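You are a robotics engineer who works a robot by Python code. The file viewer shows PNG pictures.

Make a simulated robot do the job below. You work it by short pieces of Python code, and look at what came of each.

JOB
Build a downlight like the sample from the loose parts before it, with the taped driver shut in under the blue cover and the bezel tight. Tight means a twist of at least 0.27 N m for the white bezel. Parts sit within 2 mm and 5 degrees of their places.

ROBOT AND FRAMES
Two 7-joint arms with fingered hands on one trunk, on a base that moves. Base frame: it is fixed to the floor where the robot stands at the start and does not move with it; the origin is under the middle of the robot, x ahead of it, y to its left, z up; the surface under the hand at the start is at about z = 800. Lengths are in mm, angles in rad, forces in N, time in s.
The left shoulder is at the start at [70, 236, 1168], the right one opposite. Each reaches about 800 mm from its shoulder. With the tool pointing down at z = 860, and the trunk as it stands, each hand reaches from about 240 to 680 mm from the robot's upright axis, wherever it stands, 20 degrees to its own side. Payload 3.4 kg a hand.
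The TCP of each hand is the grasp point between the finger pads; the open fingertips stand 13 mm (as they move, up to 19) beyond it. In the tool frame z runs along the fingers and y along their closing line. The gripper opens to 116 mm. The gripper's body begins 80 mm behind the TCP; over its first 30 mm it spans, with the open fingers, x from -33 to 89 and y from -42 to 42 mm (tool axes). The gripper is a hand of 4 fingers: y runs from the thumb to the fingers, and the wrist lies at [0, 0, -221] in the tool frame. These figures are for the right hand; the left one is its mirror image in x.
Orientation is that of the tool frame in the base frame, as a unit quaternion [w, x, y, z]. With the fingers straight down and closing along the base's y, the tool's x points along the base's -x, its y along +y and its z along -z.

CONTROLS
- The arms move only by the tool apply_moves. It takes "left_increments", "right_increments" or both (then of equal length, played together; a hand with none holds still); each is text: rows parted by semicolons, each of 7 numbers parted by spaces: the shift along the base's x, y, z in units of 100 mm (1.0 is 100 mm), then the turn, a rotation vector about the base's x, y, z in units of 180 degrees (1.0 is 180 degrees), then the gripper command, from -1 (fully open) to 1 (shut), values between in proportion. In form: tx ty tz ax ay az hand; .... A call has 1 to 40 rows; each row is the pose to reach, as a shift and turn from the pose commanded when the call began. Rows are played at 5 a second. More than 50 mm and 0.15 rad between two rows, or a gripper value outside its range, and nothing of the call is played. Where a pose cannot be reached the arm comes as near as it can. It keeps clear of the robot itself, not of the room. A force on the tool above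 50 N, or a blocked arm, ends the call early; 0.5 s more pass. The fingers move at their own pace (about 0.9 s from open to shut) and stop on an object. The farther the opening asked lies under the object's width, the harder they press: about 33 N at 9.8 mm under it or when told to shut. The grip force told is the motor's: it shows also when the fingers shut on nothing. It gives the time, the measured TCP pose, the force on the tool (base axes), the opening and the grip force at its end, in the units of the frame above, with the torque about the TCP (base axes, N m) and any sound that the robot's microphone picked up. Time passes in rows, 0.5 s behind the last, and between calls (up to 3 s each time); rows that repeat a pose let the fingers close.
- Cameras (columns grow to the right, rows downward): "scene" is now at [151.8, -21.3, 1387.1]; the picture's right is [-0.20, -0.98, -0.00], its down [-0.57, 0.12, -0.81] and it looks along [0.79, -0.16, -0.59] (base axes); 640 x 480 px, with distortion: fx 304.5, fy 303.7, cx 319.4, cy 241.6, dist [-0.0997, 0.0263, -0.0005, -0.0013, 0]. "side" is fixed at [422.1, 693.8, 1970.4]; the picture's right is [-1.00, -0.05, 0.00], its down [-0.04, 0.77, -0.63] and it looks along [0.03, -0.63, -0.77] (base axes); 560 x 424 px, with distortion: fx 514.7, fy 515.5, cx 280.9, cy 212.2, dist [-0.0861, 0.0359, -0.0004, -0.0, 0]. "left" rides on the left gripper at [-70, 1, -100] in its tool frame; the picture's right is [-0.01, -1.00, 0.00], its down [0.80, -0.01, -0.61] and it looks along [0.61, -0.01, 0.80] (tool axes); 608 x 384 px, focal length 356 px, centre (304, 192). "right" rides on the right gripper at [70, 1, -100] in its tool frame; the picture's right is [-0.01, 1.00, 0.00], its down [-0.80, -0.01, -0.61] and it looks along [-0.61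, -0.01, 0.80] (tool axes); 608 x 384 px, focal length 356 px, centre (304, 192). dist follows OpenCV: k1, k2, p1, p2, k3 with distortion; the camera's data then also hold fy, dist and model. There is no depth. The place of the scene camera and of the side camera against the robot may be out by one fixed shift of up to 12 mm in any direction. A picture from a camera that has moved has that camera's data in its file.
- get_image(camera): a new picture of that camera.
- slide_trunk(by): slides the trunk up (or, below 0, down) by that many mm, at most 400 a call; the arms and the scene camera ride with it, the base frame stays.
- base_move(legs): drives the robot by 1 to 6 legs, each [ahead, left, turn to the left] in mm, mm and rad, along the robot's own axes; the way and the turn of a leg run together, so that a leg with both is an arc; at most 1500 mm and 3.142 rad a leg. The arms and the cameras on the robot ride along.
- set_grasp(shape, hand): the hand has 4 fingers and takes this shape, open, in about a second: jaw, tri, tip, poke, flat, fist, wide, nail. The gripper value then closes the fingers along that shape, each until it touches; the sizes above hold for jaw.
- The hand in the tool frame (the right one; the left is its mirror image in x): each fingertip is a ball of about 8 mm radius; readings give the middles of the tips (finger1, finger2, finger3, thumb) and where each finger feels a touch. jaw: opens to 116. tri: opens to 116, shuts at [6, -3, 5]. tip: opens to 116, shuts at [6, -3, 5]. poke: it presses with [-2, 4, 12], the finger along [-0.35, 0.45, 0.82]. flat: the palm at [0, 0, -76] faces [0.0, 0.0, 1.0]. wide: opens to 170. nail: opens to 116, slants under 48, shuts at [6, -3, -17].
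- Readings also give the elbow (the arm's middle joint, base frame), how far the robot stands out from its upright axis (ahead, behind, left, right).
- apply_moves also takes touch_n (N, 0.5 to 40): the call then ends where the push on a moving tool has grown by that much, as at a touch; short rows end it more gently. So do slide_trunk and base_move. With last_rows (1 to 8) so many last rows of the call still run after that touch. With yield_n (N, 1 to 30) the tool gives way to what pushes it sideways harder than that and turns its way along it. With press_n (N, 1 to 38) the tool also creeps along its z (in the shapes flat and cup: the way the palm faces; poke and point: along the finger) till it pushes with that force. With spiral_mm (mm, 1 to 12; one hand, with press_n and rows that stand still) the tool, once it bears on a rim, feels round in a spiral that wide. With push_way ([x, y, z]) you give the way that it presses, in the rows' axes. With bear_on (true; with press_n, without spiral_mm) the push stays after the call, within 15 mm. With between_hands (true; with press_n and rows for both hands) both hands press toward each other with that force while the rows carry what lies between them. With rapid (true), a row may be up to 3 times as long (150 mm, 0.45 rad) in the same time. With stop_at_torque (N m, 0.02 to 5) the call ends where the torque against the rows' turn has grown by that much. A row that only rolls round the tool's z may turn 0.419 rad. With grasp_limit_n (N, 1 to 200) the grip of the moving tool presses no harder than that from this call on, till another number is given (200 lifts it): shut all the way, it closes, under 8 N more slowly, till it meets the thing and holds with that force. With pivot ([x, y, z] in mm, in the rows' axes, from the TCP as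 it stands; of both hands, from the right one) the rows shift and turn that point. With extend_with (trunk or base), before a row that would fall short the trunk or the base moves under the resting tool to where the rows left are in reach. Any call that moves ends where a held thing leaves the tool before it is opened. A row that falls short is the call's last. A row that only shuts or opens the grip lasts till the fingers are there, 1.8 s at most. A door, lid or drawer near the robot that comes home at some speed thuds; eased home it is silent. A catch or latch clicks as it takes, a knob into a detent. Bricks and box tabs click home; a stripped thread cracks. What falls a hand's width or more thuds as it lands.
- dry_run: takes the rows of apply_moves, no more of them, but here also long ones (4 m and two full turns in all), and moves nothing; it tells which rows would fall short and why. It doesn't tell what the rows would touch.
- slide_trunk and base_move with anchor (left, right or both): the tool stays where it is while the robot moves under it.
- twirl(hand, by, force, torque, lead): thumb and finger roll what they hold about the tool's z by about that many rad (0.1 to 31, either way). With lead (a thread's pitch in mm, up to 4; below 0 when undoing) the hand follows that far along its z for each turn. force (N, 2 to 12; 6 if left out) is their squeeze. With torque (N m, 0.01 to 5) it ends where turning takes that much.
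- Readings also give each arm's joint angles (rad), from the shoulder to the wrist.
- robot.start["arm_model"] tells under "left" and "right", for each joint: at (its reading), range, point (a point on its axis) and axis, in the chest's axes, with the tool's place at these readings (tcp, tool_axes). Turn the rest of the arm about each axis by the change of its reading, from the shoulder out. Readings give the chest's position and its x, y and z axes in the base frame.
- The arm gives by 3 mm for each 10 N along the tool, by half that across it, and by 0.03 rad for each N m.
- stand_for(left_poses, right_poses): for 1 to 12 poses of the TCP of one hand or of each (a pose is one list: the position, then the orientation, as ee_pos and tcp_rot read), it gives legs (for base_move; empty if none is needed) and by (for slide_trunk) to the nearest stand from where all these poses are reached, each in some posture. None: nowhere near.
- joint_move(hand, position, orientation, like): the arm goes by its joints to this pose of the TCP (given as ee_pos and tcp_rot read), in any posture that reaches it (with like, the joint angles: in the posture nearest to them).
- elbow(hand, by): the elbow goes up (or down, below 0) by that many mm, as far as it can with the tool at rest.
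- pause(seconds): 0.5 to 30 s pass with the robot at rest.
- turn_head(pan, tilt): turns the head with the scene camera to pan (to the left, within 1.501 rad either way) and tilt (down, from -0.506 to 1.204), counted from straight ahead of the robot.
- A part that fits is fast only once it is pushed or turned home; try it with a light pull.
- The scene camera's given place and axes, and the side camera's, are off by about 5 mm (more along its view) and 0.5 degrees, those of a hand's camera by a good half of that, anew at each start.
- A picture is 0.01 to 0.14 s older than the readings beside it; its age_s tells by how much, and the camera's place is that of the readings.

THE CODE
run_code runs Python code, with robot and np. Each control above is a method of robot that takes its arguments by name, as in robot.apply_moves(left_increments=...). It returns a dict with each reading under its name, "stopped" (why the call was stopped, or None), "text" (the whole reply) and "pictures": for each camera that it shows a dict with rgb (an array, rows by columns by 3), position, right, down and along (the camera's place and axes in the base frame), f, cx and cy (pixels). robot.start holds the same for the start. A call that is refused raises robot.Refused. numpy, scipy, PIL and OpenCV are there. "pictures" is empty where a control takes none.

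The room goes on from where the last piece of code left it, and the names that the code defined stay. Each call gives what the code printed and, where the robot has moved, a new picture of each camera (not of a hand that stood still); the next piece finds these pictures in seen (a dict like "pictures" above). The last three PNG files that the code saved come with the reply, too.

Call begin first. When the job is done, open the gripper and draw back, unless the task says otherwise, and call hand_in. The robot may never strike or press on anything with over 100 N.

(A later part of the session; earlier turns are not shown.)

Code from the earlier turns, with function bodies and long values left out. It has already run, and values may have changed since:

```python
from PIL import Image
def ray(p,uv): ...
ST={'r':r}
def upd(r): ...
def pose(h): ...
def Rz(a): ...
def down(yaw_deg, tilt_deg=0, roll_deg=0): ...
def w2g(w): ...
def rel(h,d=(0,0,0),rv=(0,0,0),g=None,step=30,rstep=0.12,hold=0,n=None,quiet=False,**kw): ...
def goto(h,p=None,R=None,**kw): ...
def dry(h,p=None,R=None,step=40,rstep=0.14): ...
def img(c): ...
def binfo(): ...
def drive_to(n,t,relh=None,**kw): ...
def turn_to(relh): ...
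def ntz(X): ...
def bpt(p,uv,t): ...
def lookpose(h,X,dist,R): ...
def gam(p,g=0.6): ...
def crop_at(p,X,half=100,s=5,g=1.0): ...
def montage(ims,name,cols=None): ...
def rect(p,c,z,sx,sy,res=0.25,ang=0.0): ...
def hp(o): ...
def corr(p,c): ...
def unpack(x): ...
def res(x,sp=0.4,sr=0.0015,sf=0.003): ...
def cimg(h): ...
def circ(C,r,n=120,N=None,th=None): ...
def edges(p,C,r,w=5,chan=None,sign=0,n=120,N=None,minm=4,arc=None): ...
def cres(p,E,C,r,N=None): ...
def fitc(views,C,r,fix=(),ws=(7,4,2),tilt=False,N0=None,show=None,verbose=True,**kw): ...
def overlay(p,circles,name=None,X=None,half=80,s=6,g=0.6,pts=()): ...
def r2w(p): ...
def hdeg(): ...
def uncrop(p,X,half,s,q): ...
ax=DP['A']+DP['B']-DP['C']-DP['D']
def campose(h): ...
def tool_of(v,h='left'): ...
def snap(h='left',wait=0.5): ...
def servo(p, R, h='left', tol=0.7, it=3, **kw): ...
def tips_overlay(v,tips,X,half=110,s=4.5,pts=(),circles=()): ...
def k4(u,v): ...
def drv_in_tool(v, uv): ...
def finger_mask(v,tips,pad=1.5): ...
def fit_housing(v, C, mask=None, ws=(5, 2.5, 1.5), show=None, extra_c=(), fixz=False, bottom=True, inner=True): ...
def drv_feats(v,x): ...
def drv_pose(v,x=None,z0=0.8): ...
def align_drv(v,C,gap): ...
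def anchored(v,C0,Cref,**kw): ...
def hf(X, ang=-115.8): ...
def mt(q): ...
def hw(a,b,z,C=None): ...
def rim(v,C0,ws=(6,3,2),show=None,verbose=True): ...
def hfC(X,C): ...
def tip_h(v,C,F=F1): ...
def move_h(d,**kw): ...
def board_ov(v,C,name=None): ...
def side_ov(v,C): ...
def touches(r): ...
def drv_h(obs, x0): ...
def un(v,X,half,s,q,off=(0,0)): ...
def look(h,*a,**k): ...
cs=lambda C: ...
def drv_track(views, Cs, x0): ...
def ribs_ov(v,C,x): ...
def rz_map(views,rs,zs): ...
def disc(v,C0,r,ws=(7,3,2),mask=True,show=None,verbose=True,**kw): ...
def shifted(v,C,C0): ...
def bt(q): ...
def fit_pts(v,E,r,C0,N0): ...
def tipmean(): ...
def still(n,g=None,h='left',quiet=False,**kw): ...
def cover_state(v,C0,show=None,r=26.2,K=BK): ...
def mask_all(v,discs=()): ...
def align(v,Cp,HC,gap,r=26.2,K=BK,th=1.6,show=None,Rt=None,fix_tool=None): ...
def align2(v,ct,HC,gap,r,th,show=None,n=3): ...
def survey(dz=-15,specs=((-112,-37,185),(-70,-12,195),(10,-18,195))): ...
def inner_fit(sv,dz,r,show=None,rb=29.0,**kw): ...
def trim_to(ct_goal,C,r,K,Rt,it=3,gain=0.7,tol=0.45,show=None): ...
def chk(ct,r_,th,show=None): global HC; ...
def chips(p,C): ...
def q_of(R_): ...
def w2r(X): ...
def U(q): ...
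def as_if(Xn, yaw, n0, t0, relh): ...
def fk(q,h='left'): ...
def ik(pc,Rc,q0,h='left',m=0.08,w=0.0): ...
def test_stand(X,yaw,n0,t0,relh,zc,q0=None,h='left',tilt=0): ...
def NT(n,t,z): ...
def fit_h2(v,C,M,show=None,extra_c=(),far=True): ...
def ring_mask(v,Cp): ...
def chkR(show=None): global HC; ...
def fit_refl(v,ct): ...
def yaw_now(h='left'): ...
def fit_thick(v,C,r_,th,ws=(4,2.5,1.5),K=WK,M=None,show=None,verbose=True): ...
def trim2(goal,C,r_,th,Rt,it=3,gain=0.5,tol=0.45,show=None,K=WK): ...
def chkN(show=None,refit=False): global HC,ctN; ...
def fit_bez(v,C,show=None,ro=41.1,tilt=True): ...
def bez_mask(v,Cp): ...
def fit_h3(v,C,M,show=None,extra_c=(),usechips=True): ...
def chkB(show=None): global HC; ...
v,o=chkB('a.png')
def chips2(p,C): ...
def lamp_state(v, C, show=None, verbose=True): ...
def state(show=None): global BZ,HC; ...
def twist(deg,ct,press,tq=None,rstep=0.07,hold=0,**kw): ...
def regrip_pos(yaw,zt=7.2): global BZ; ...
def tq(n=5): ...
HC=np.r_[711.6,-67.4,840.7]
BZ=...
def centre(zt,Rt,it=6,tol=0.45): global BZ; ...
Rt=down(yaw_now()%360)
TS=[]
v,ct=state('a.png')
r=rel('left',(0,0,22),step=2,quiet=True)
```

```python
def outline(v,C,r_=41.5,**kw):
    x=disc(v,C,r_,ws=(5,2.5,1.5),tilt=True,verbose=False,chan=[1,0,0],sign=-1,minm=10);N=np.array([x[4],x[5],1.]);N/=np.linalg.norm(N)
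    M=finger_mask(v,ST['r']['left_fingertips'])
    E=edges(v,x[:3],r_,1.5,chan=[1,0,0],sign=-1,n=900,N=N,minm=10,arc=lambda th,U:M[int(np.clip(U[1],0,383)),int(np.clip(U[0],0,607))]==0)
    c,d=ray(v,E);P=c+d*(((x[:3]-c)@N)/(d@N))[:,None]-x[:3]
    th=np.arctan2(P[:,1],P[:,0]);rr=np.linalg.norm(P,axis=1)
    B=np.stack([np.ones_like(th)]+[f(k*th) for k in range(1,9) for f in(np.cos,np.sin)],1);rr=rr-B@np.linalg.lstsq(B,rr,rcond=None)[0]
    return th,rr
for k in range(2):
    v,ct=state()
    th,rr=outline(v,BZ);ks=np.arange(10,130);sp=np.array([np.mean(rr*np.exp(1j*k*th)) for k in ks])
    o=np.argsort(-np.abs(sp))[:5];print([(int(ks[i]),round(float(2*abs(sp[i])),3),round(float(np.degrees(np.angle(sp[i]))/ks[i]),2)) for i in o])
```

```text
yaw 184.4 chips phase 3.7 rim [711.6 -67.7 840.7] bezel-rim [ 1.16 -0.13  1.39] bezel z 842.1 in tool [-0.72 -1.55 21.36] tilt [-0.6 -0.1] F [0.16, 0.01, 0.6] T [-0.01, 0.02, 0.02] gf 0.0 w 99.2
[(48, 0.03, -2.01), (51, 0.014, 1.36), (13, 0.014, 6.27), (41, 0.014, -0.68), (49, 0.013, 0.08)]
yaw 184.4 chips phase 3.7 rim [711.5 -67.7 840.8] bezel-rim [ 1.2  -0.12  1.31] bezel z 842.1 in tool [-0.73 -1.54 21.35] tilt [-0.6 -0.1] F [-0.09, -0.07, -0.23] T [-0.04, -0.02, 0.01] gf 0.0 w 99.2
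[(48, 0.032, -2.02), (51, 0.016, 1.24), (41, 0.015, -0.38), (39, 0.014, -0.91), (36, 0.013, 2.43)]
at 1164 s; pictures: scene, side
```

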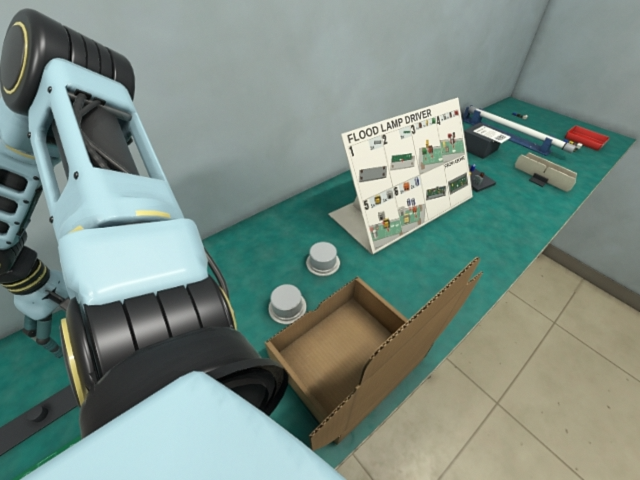

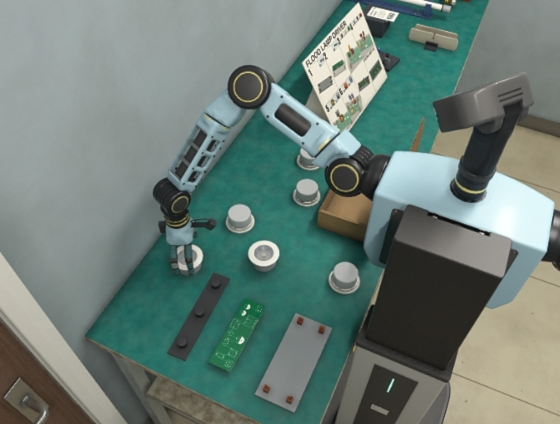

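```python
def relangle():
    o=[]
    for k in range(2):
        v,ct=state();C,ph=lamp_state(v,HC);th,rr=outline(v,BZ);s_=np.mean(rr*np.exp(48j*th));b=np.degrees(np.angle(s_))/48
        o.append((round(b,2),round(ph,2),round((b-ph)%7.5,2),round(2*abs(s_),3)))
    print('bezel, chips, difference mod 7.5, amplitude',o);return o
def check_twist(steps,lim=0.46):
    still(4,g=w2g(58.5),quiet=True)
    Rt=down(yaw_now()%360);v=centre(15.5,Rt)
    r=rel('left',(0,0,-16),step=1,hold=2,quiet=True);v,ct=state()
    if r['left_wrist_force'][2]>20 and ct[2]>10.5:
        R_=pose('left')[1];pv=R_@np.array([ct[0],ct[1],0.]);pv[2]=0
        for d_ in steps:
            r=rel('left',(0,0,0),(0,0,-np.radians(d_)),n=1,quiet=True,pivot=[float(a) for a in pv])
            print(round(d_,2),r['clock'],r['left_wrist_torque'],r['left_wrist_force'],[l for l in r['text'].split('\n') if 'sound' in l or 'heard' in l or 'crack' in l])
            if r['stopped'] or r['left_wrist_force'][2]<18 or r['left_wrist_torque'][2]>lim: break
    upd(robot.pause(seconds=1.5))
    r=rel('left',(0,0,22),step=2,quiet=True);still(4,g=w2g(100),quiet=True)
relangle()
check_twist([1.6,1.5,1.3,1.3,1.3,1.3])
relangle()
```

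```text
yaw 184.4 chips phase 3.6 rim [711.4 -67.7 840.9] bezel-rim [ 1.31 -0.11  1.15] bezel z 842.0 in tool [-0.72 -1.54 21.34] tilt [-0.6 -0.1] F [-0.13, 0.12, 0.12] T [-0.02, 0.02, 0.0] gf 0.0 w 99.2
yaw 184.4 chips phase 3.6 rim [711.4 -67.7 840.9] bezel-rim [ 1.3  -0.12  1.14] bezel z 842.1 in tool [-0.71 -1.55 21.31] tilt [-0.6 -0.1] F [0.14, 0.03, 0.07] T [-0.02, 0.0, -0.01] gf 0.1 w 99.2
bezel, chips, difference mod 7.5, amplitude [(np.float64(-2.01), np.float64(3.64), np.float64(1.84), np.float64(0.031)), (np.float64(-2.0), np.float64(3.64), np.float64(1.85), np.float64(0.027))]
  bezel in tool [-0.84 -1.55 20.9 ] [ 0.12 -0.1   0.2 ]
  bezel in tool [-0.16  0.59 16.46] [-0.09  0.06  0.09]
  bezel in tool [-0.17  0.7  15.89] [-0.11  0.03  0.08]
  bezel in tool [-0.61 -0.11 15.4 ] [-0.05 -0.05 -0.03]
yaw 184.2 chips phase 3.6 rim [711.6 -67.4 840.2] bezel-rim [ 1.18 -0.07  1.5 ] bezel z 841.7 in tool [-0.41  0.34 11.72] tilt [-0.3 -0. ] F [1.87, -1.23, 27.15] T [-0.07, 0.06, 0.04] gf 0.1 w 58.5
1.6 1176.2 [-0.2, 0.1, 0.21] [2.8, -0.8, 27.7] []
1.5 1177.1 [-0.16, 0.06, 0.37] [2.2, -1.0, 25.5] []
1.3 1177.7 [-0.09, 0.16, 0.44] [2.3, -1.2, 27.8] []
1.3 1178.8 [-0.13, 0.09, 0.45] [1.5, -1.7, 29.1] []
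1.3 1179.7 [-0.23, 0.01, 0.45] [2.9, -1.2, 28.1] []
1.3 1180.8 [-0.3, 0.06, 0.44] [1.5, -1.0, 27.7] []
yaw 176.1 chips phase -1.0 rim [710.3 -67.4 841. ] bezel-rim [ 1.5  -0.28  0.81] bezel z 841.8 in tool [-0.37 -0.02 21.26] tilt [-0.4  0. ] F [0.09, 0.17, -0.03] T [-0.02, 0.0, 0.04] gf 0.1 w 100.1
yaw 176.1 chips phase -1.1 rim [710.6 -67.4 840.3] bezel-rim [ 1.17 -0.27  1.5 ] bezel z 841.8 in tool [-0.39 -0.01 21.25] tilt [-0.4  0. ] F [0.06, -0.22, 0.0] T [0.01, -0.01, 0.04] gf 0.0 w 100.1
bezel, chips, difference mod 7.5, amplitude [(np.float64(-0.9), np.float64(-0.87), np.float64(7.47), np.float64(0.038)), (np.float64(-0.95), np.float64(-1.1), np.float64(0.14), np.float64(0.038))]
at 1187 s; pictures: scene, left, side
```

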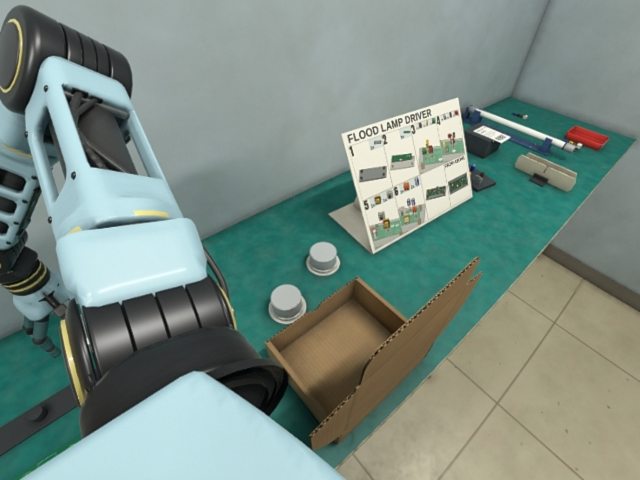

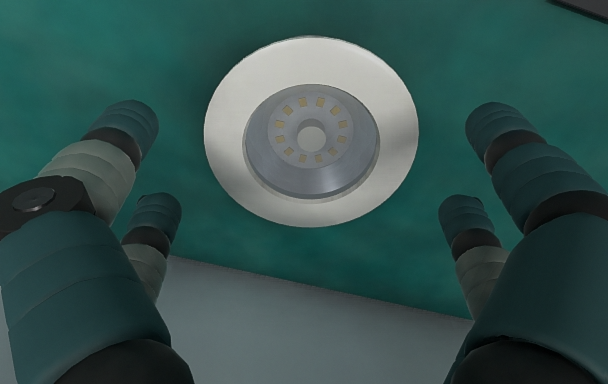

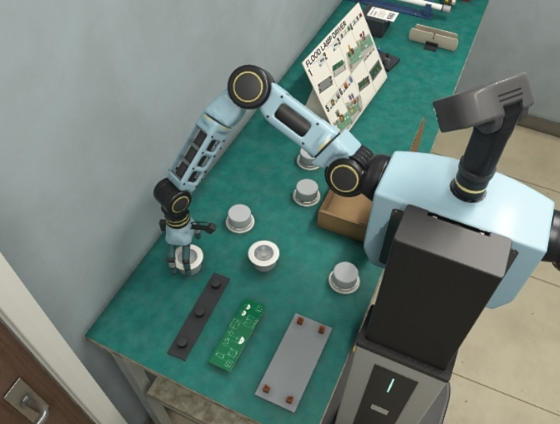

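```python
check_twist([1.5,1.0,0.8,0.7,0.7,0.7,0.7,0.7],lim=0.42)
relangle()
```

```text
bezel in tool [-0.45  0.   20.94] [-0.23 -0.11 -0.05]
  bezel in tool [-1.65  0.05 14.8 ] [0.17 0.05 0.04]
  bezel in tool [-1.66  0.05 14.86] [0.17 0.05 0.04]
  bezel in tool [-0.25  0.41 15.3 ] [ 0.07  0.13 -0.01]
  bezel in tool [-0.25  0.42 15.29] [ 0.07  0.13 -0.01]
  bezel in tool [ 0.14 -0.65 15.73] [-0.39 -0.11  0.1 ]
yaw 176.0 chips phase -1.1 rim [711.2 -67.9 840.1] bezel-rim [ 0.96 -0.21  1.8 ] bezel z 841.9 in tool [-0.28 -1.26 11.83] tilt [-0.4  0.1] F [1.59, -1.55, 25.54] T [0.17, 0.11, -0.05] gf 0.1 w 58.6
1.5 1200.9 [-0.02, 0.08, 0.24] [1.7, -1.5, 23.7] []
1.0 1201.6 [0.09, 0.06, 0.36] [0.4, -0.5, 24.7] []
0.8 1202.5 [0.1, 0.09, 0.33] [0.6, -2.0, 23.7] []
0.7 1203.3 [0.26, 0.11, 0.31] [-1.2, -2.7, 22.9] []
0.7 1203.9 [0.12, -0.03, 0.36] [1.8, -2.2, 23.3] []
0.7 1204.8 [0.27, 0.06, 0.27] [-0.2, -2.4, 24.1] []
0.7 1205.5 [0.2, 0.09, 0.37] [-0.3, -2.5, 26.0] []
0.7 1206.3 [0.14, 0.05, 0.42] [-1.3, -2.2, 23.7] []
yaw 169.4 chips phase -7.5 rim [710.8 -68.1 840.9] bezel-rim [ 1.35 -0.24  1.21] bezel z 842.1 in tool [-0.03 -0.94 23.52] tilt [-0.6  0.1] F [0.02, -0.51, 0.19] T [-0.01, 0.03, 0.02] gf 0.0 w 99.8
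yaw 169.4 chips phase -7.5 rim [710.9 -68.1 840.8] bezel-rim [ 1.31 -0.23  1.3 ] bezel z 842.1 in tool [-0.04 -0.95 23.51] tilt [-0.6  0. ] F [-0.13, -0.24, -0.06] T [0.02, -0.02, 0.01] gf 0.0 w 99.8
bezel, chips, difference mod 7.5, amplitude [(np.float64(0.42), np.float64(-7.42), np.float64(0.34), np.float64(0.04)), (np.float64(0.4), np.float64(-7.52), np.float64(0.41), np.float64(0.037))]
at 1213 s; pictures: scene, left, side
```

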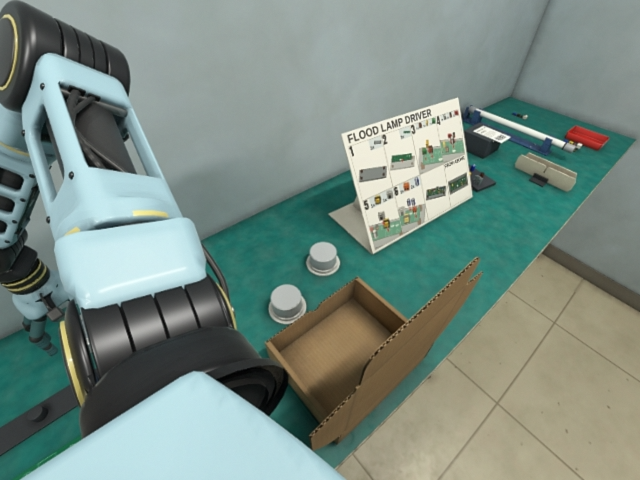

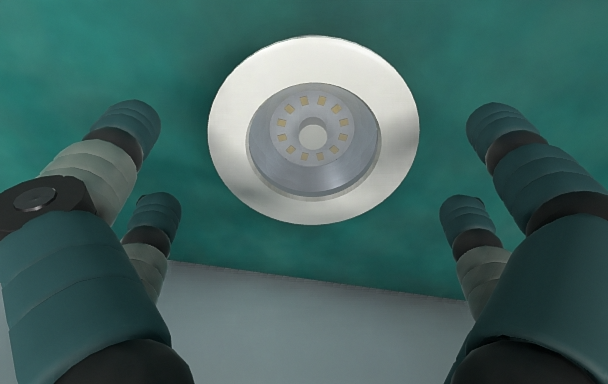

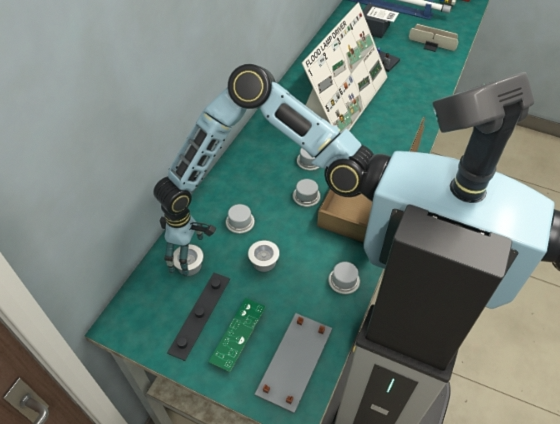

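```python
upd(robot.pause(seconds=25));relangle()
r=rel('left',(0,0,35),step=10,quiet=True);still(3,g=-1,quiet=True)
r=goto('left',NT(660,190,905),down(100),step=20,quiet=True)
SM=np.array([509,-92,842.])
t_=dry('left',NT(575,150,900),down(10),step=20)
```

```text
yaw 169.4 chips phase -7.3 rim [711.4 -68.2 839.8] bezel-rim [ 0.74 -0.11  2.22] bezel z 842.0 in tool [-0.05 -0.93 23.49] tilt [-0.6  0.1] F [0.37, 0.0, -0.41] T [0.01, -0.05, 0.01] gf 0.2 w 99.8
yaw 169.4 chips phase -7.3 rim [711.4 -68.2 839.8] bezel-rim [ 0.73 -0.1   2.26] bezel z 842.1 in tool [-0.05 -0.94 23.47] tilt [-0.6  0.1] F [-0.16, -0.26, 0.26] T [-0.03, 0.01, -0.02] gf 0.1 w 99.8
bezel, chips, difference mod 7.5, amplitude [(np.float64(0.37), np.float64(-7.33), np.float64(0.2), np.float64(0.036)), (np.float64(0.41), np.float64(-7.28), np.float64(0.19), np.float64(0.041))]
every row is in reach
left fingertips at the last pose, as now bent (base frame): [[597.0, -12.0, 896.0], [559.0, -18.0, 896.0], [582.0, -149.0, 896.0], [619.0, -142.0, 895.0]]
at 1244 s; pictures: scene, left, side
```

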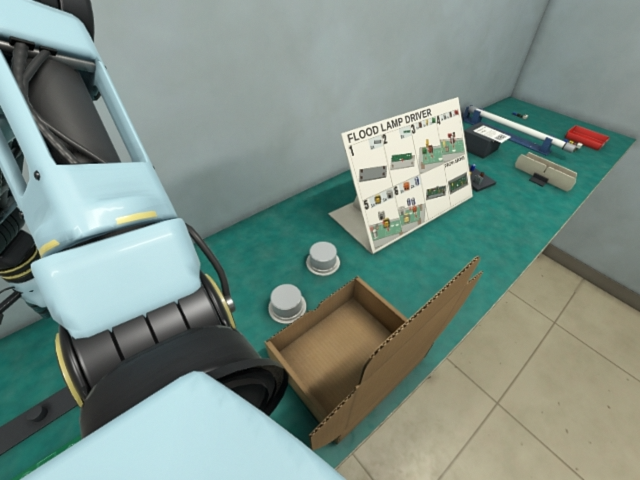

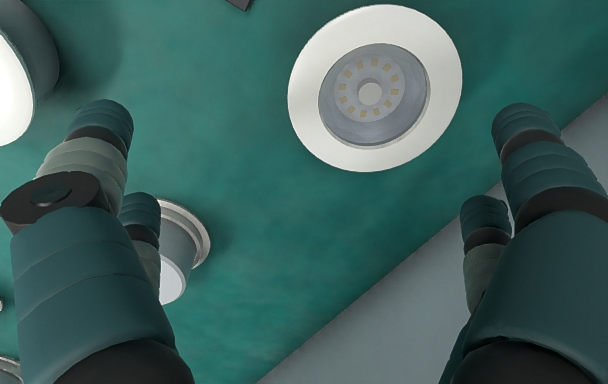

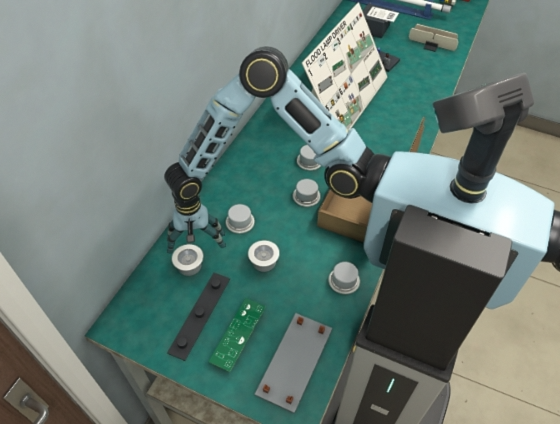

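```python
r=goto('left',NT(575,150,900),down(10),step=15,hold=2)
vS=snap();xs=disc(vS,SM,41.5,ws=(12,6,2.5,1.5),tilt=True,chan=[1,0,0],sign=-1,minm=10)
Cs_,ph=lamp_state(vS,xs[:3]-[0,0,1.5]);print('sample: bezel z',xs[2],'bezel - chips',xs[:3]-Cs_+[0,0,10.86])
d=pose('left')[0]-xs[:3];dl=Rz(np.radians(-10))@d
r=goto('left',NT(640,220,905),down(70),step=15,quiet=True)
r=goto('left',np.r_[BZ[:2],xs[2]]+Rz(np.radians(70))@dl,down(70),step=15,hold=2)
vM=snap();xm=disc(vM,BZ,41.5,ws=(12,6,2.5,1.5),tilt=True,chan=[1,0,0],sign=-1,minm=10)
Cm_,ph=lamp_state(vM,xm[:3]-[0,0,1.5]);print('mine: bezel z',xm[2],'bezel - chips',xm[:3]-Cm_+[0,0,10.86])
montage([crop_at(vS,xs[:3]-[0,0,8],90,5,0.8),crop_at(vM,xm[:3]-[0,0,8],90,5,0.8)],'m.png',2)
```

```text
left pos [589.  -78.9 901. ] yaw 9.8 z [-0.008, 0.003, -1.0] F [0.2, -0.9, -0.7] T [-0.01, -0.01, 0.0] w 115.8 gf 0.0 elb [468.9, -159.3, 1390.2] q [-0.11, 2.564, -1.955, 2.335, 0.812, 0.431, -2.11] stop None
  > left_mean force: [0.05, -0.16, 0.23]
  > right_mean force: [-0.11, -0.02, 0.04]
  > left joints allow a turn about the tool's z of: [0.873, -5.411]
C [509.61 -91.05 842.03] r 41.50 ('N', [-0.0, 0.001]) n [120] med 0.07 inl 1.00
sample: bezel z 842.034393110681 bezel - chips [-1.26 -0.31 11.94]
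left pos [741.6   5.4 902.5] yaw 69.6 z [0.002, 0.004, -1.0] F [0.4, -0.3, -0.4] T [-0.01, 0.0, 0.02] w 115.8 gf 0.0 elb [551.9, -174.6, 1280.5] q [-0.155, 2.028, -2.34, 1.637, 1.07, 0.976, -1.22] stop None
  > left_mean force: [0.53, -0.07, 0.5]
  > right_mean force: [-0.44, -0.21, -0.11]
  > left joints allow a turn about the tool's z of: [2.618, -4.189]
C [710.96 -68.34 842.27] r 41.50 ('N', [-0.001, -0.002]) n [120] med 0.07 inl 0.98
mine: bezel z 842.2687982213968 bezel - chips [ 0.22 -1.17 12.37]
at 1253 s; pictures: scene, left, side, m.png
```

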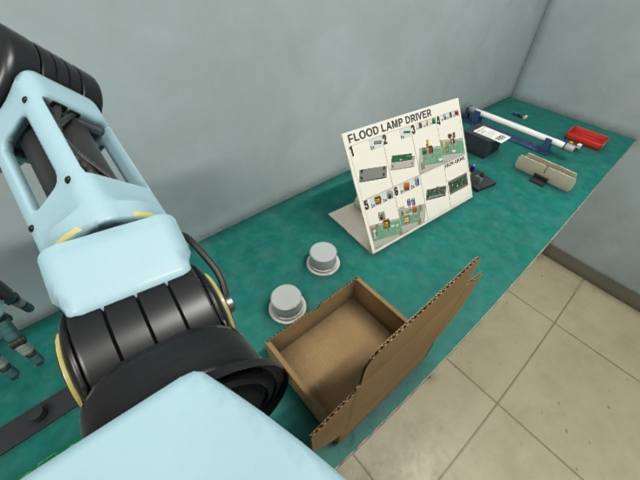

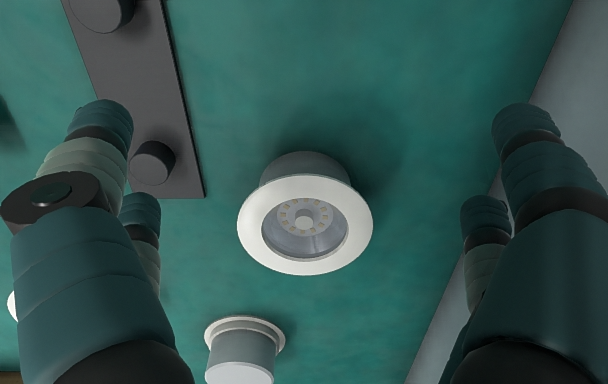

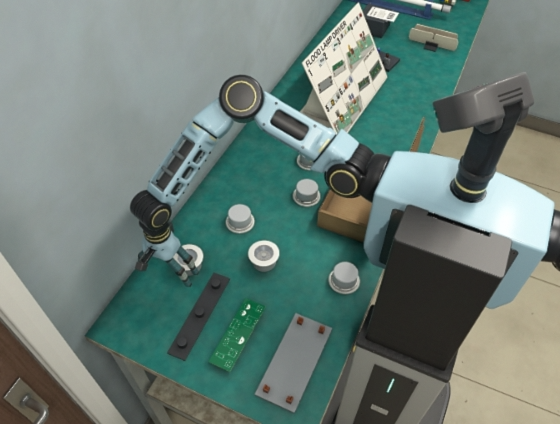

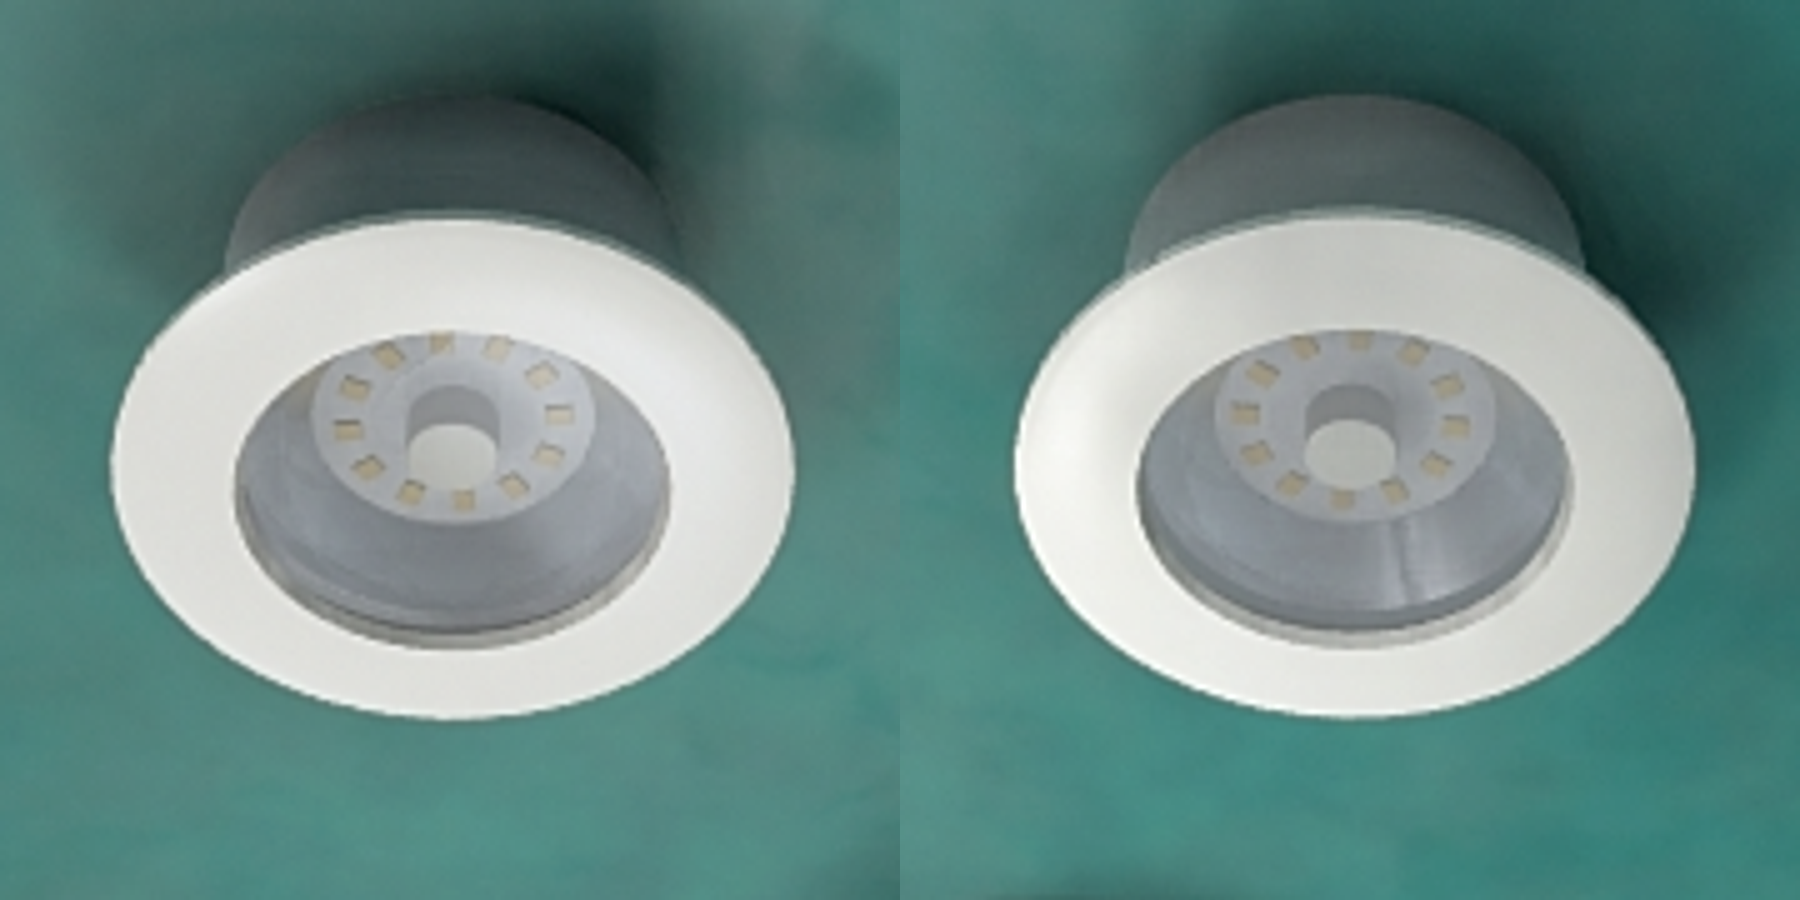

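```python
r=rel('left',(0,0,90),step=20,quiet=True)
dry('left',NT(600,330,1040),down(70),step=20)
r=goto('left',NT(600,330,1040),down(70),step=20,hold=2)
s1=img('side');s0=robot.start['pictures']['side']
montage([Image.fromarray(s['rgb']).resize((952,721),Image.BICUBIC) for s in(s0,s1)],'m.png',2)
print(ST['r']['left_wrist_force'],ST['r']['right_wrist_force'],touches(ST['r']))
```

```text
every row is in reach
left fingertips at the last pose, as now bent (base frame): [[625.0, 116.0, 1035.0], [612.0, 80.0, 1035.0], [736.0, 35.0, 1035.0], [749.0, 71.0, 1035.0]]
left pos [ 680.7   75.7 1039.3] yaw 69.8 z [-0.002, -0.001, -1.0] F [0.4, 0.0, -0.8] T [0.0, 0.02, 0.0] w 115.8 gf 0.1 elb [554.7, -202.1, 1239.0] q [-0.649, 1.848, -2.58, 1.782, 1.333, 1.628, -1.588] stop None
  > left_mean force: [0.12, 0.09, 0.75]
  > right_mean force: [0.0, 0.17, -0.08]
  > left joints allow a turn about the tool's z of: [1.396, -4.538]
[0.4, 0.0, -0.8] [0.2, 0.0, -0.2] []
at 1256 s; pictures: scene, left, side, m.png
```

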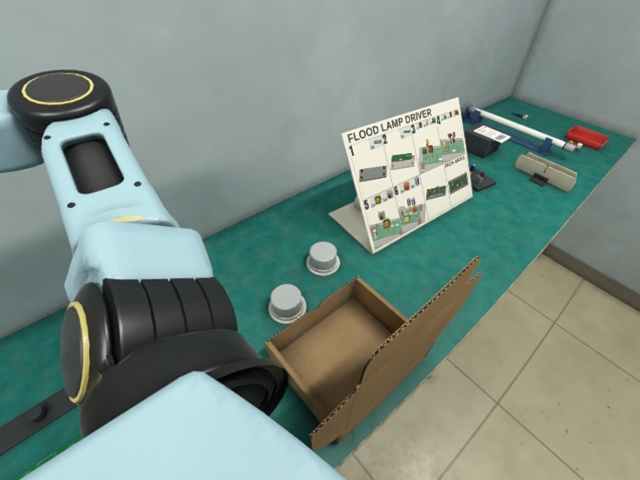

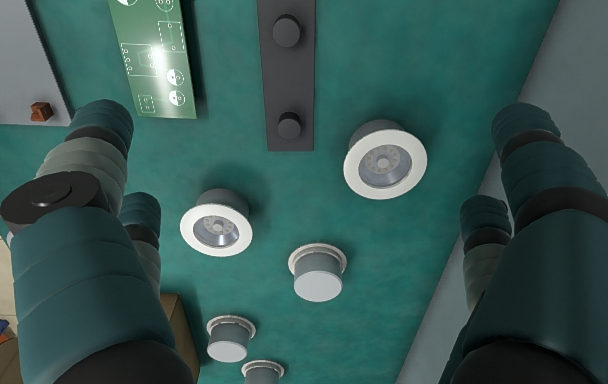

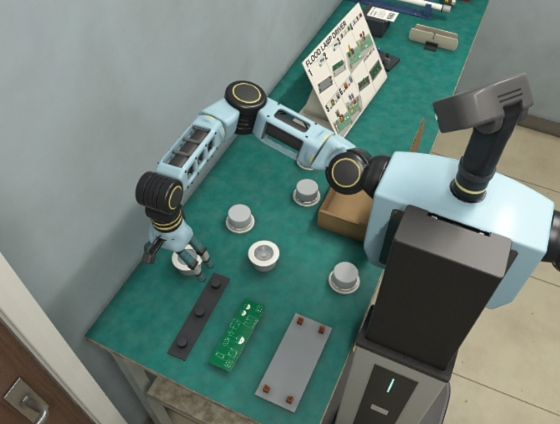

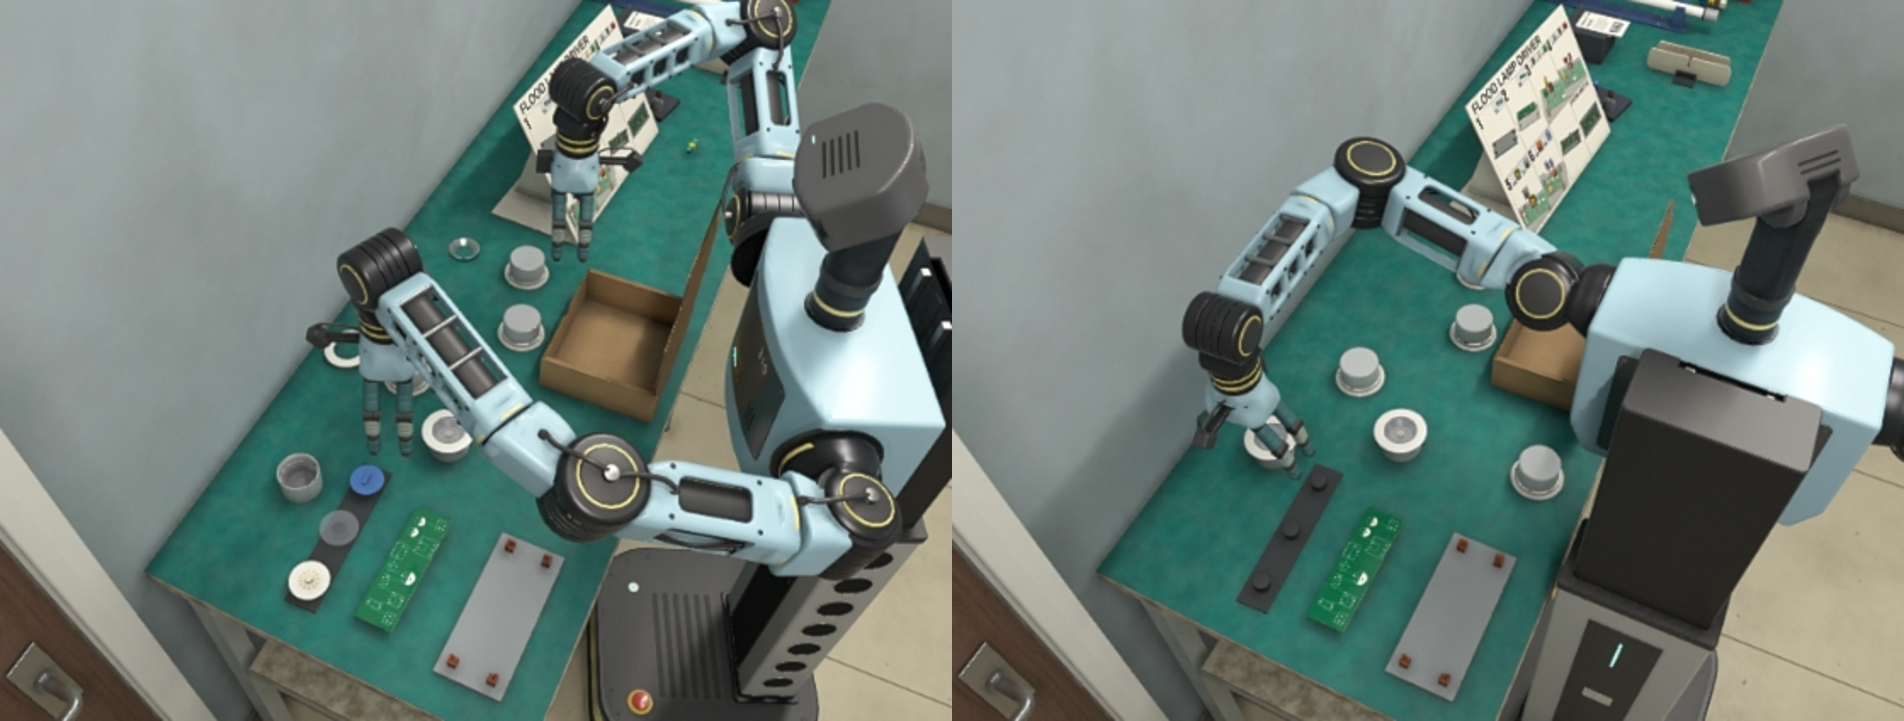

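Request:
hand_in()

```text
Handed in.
```

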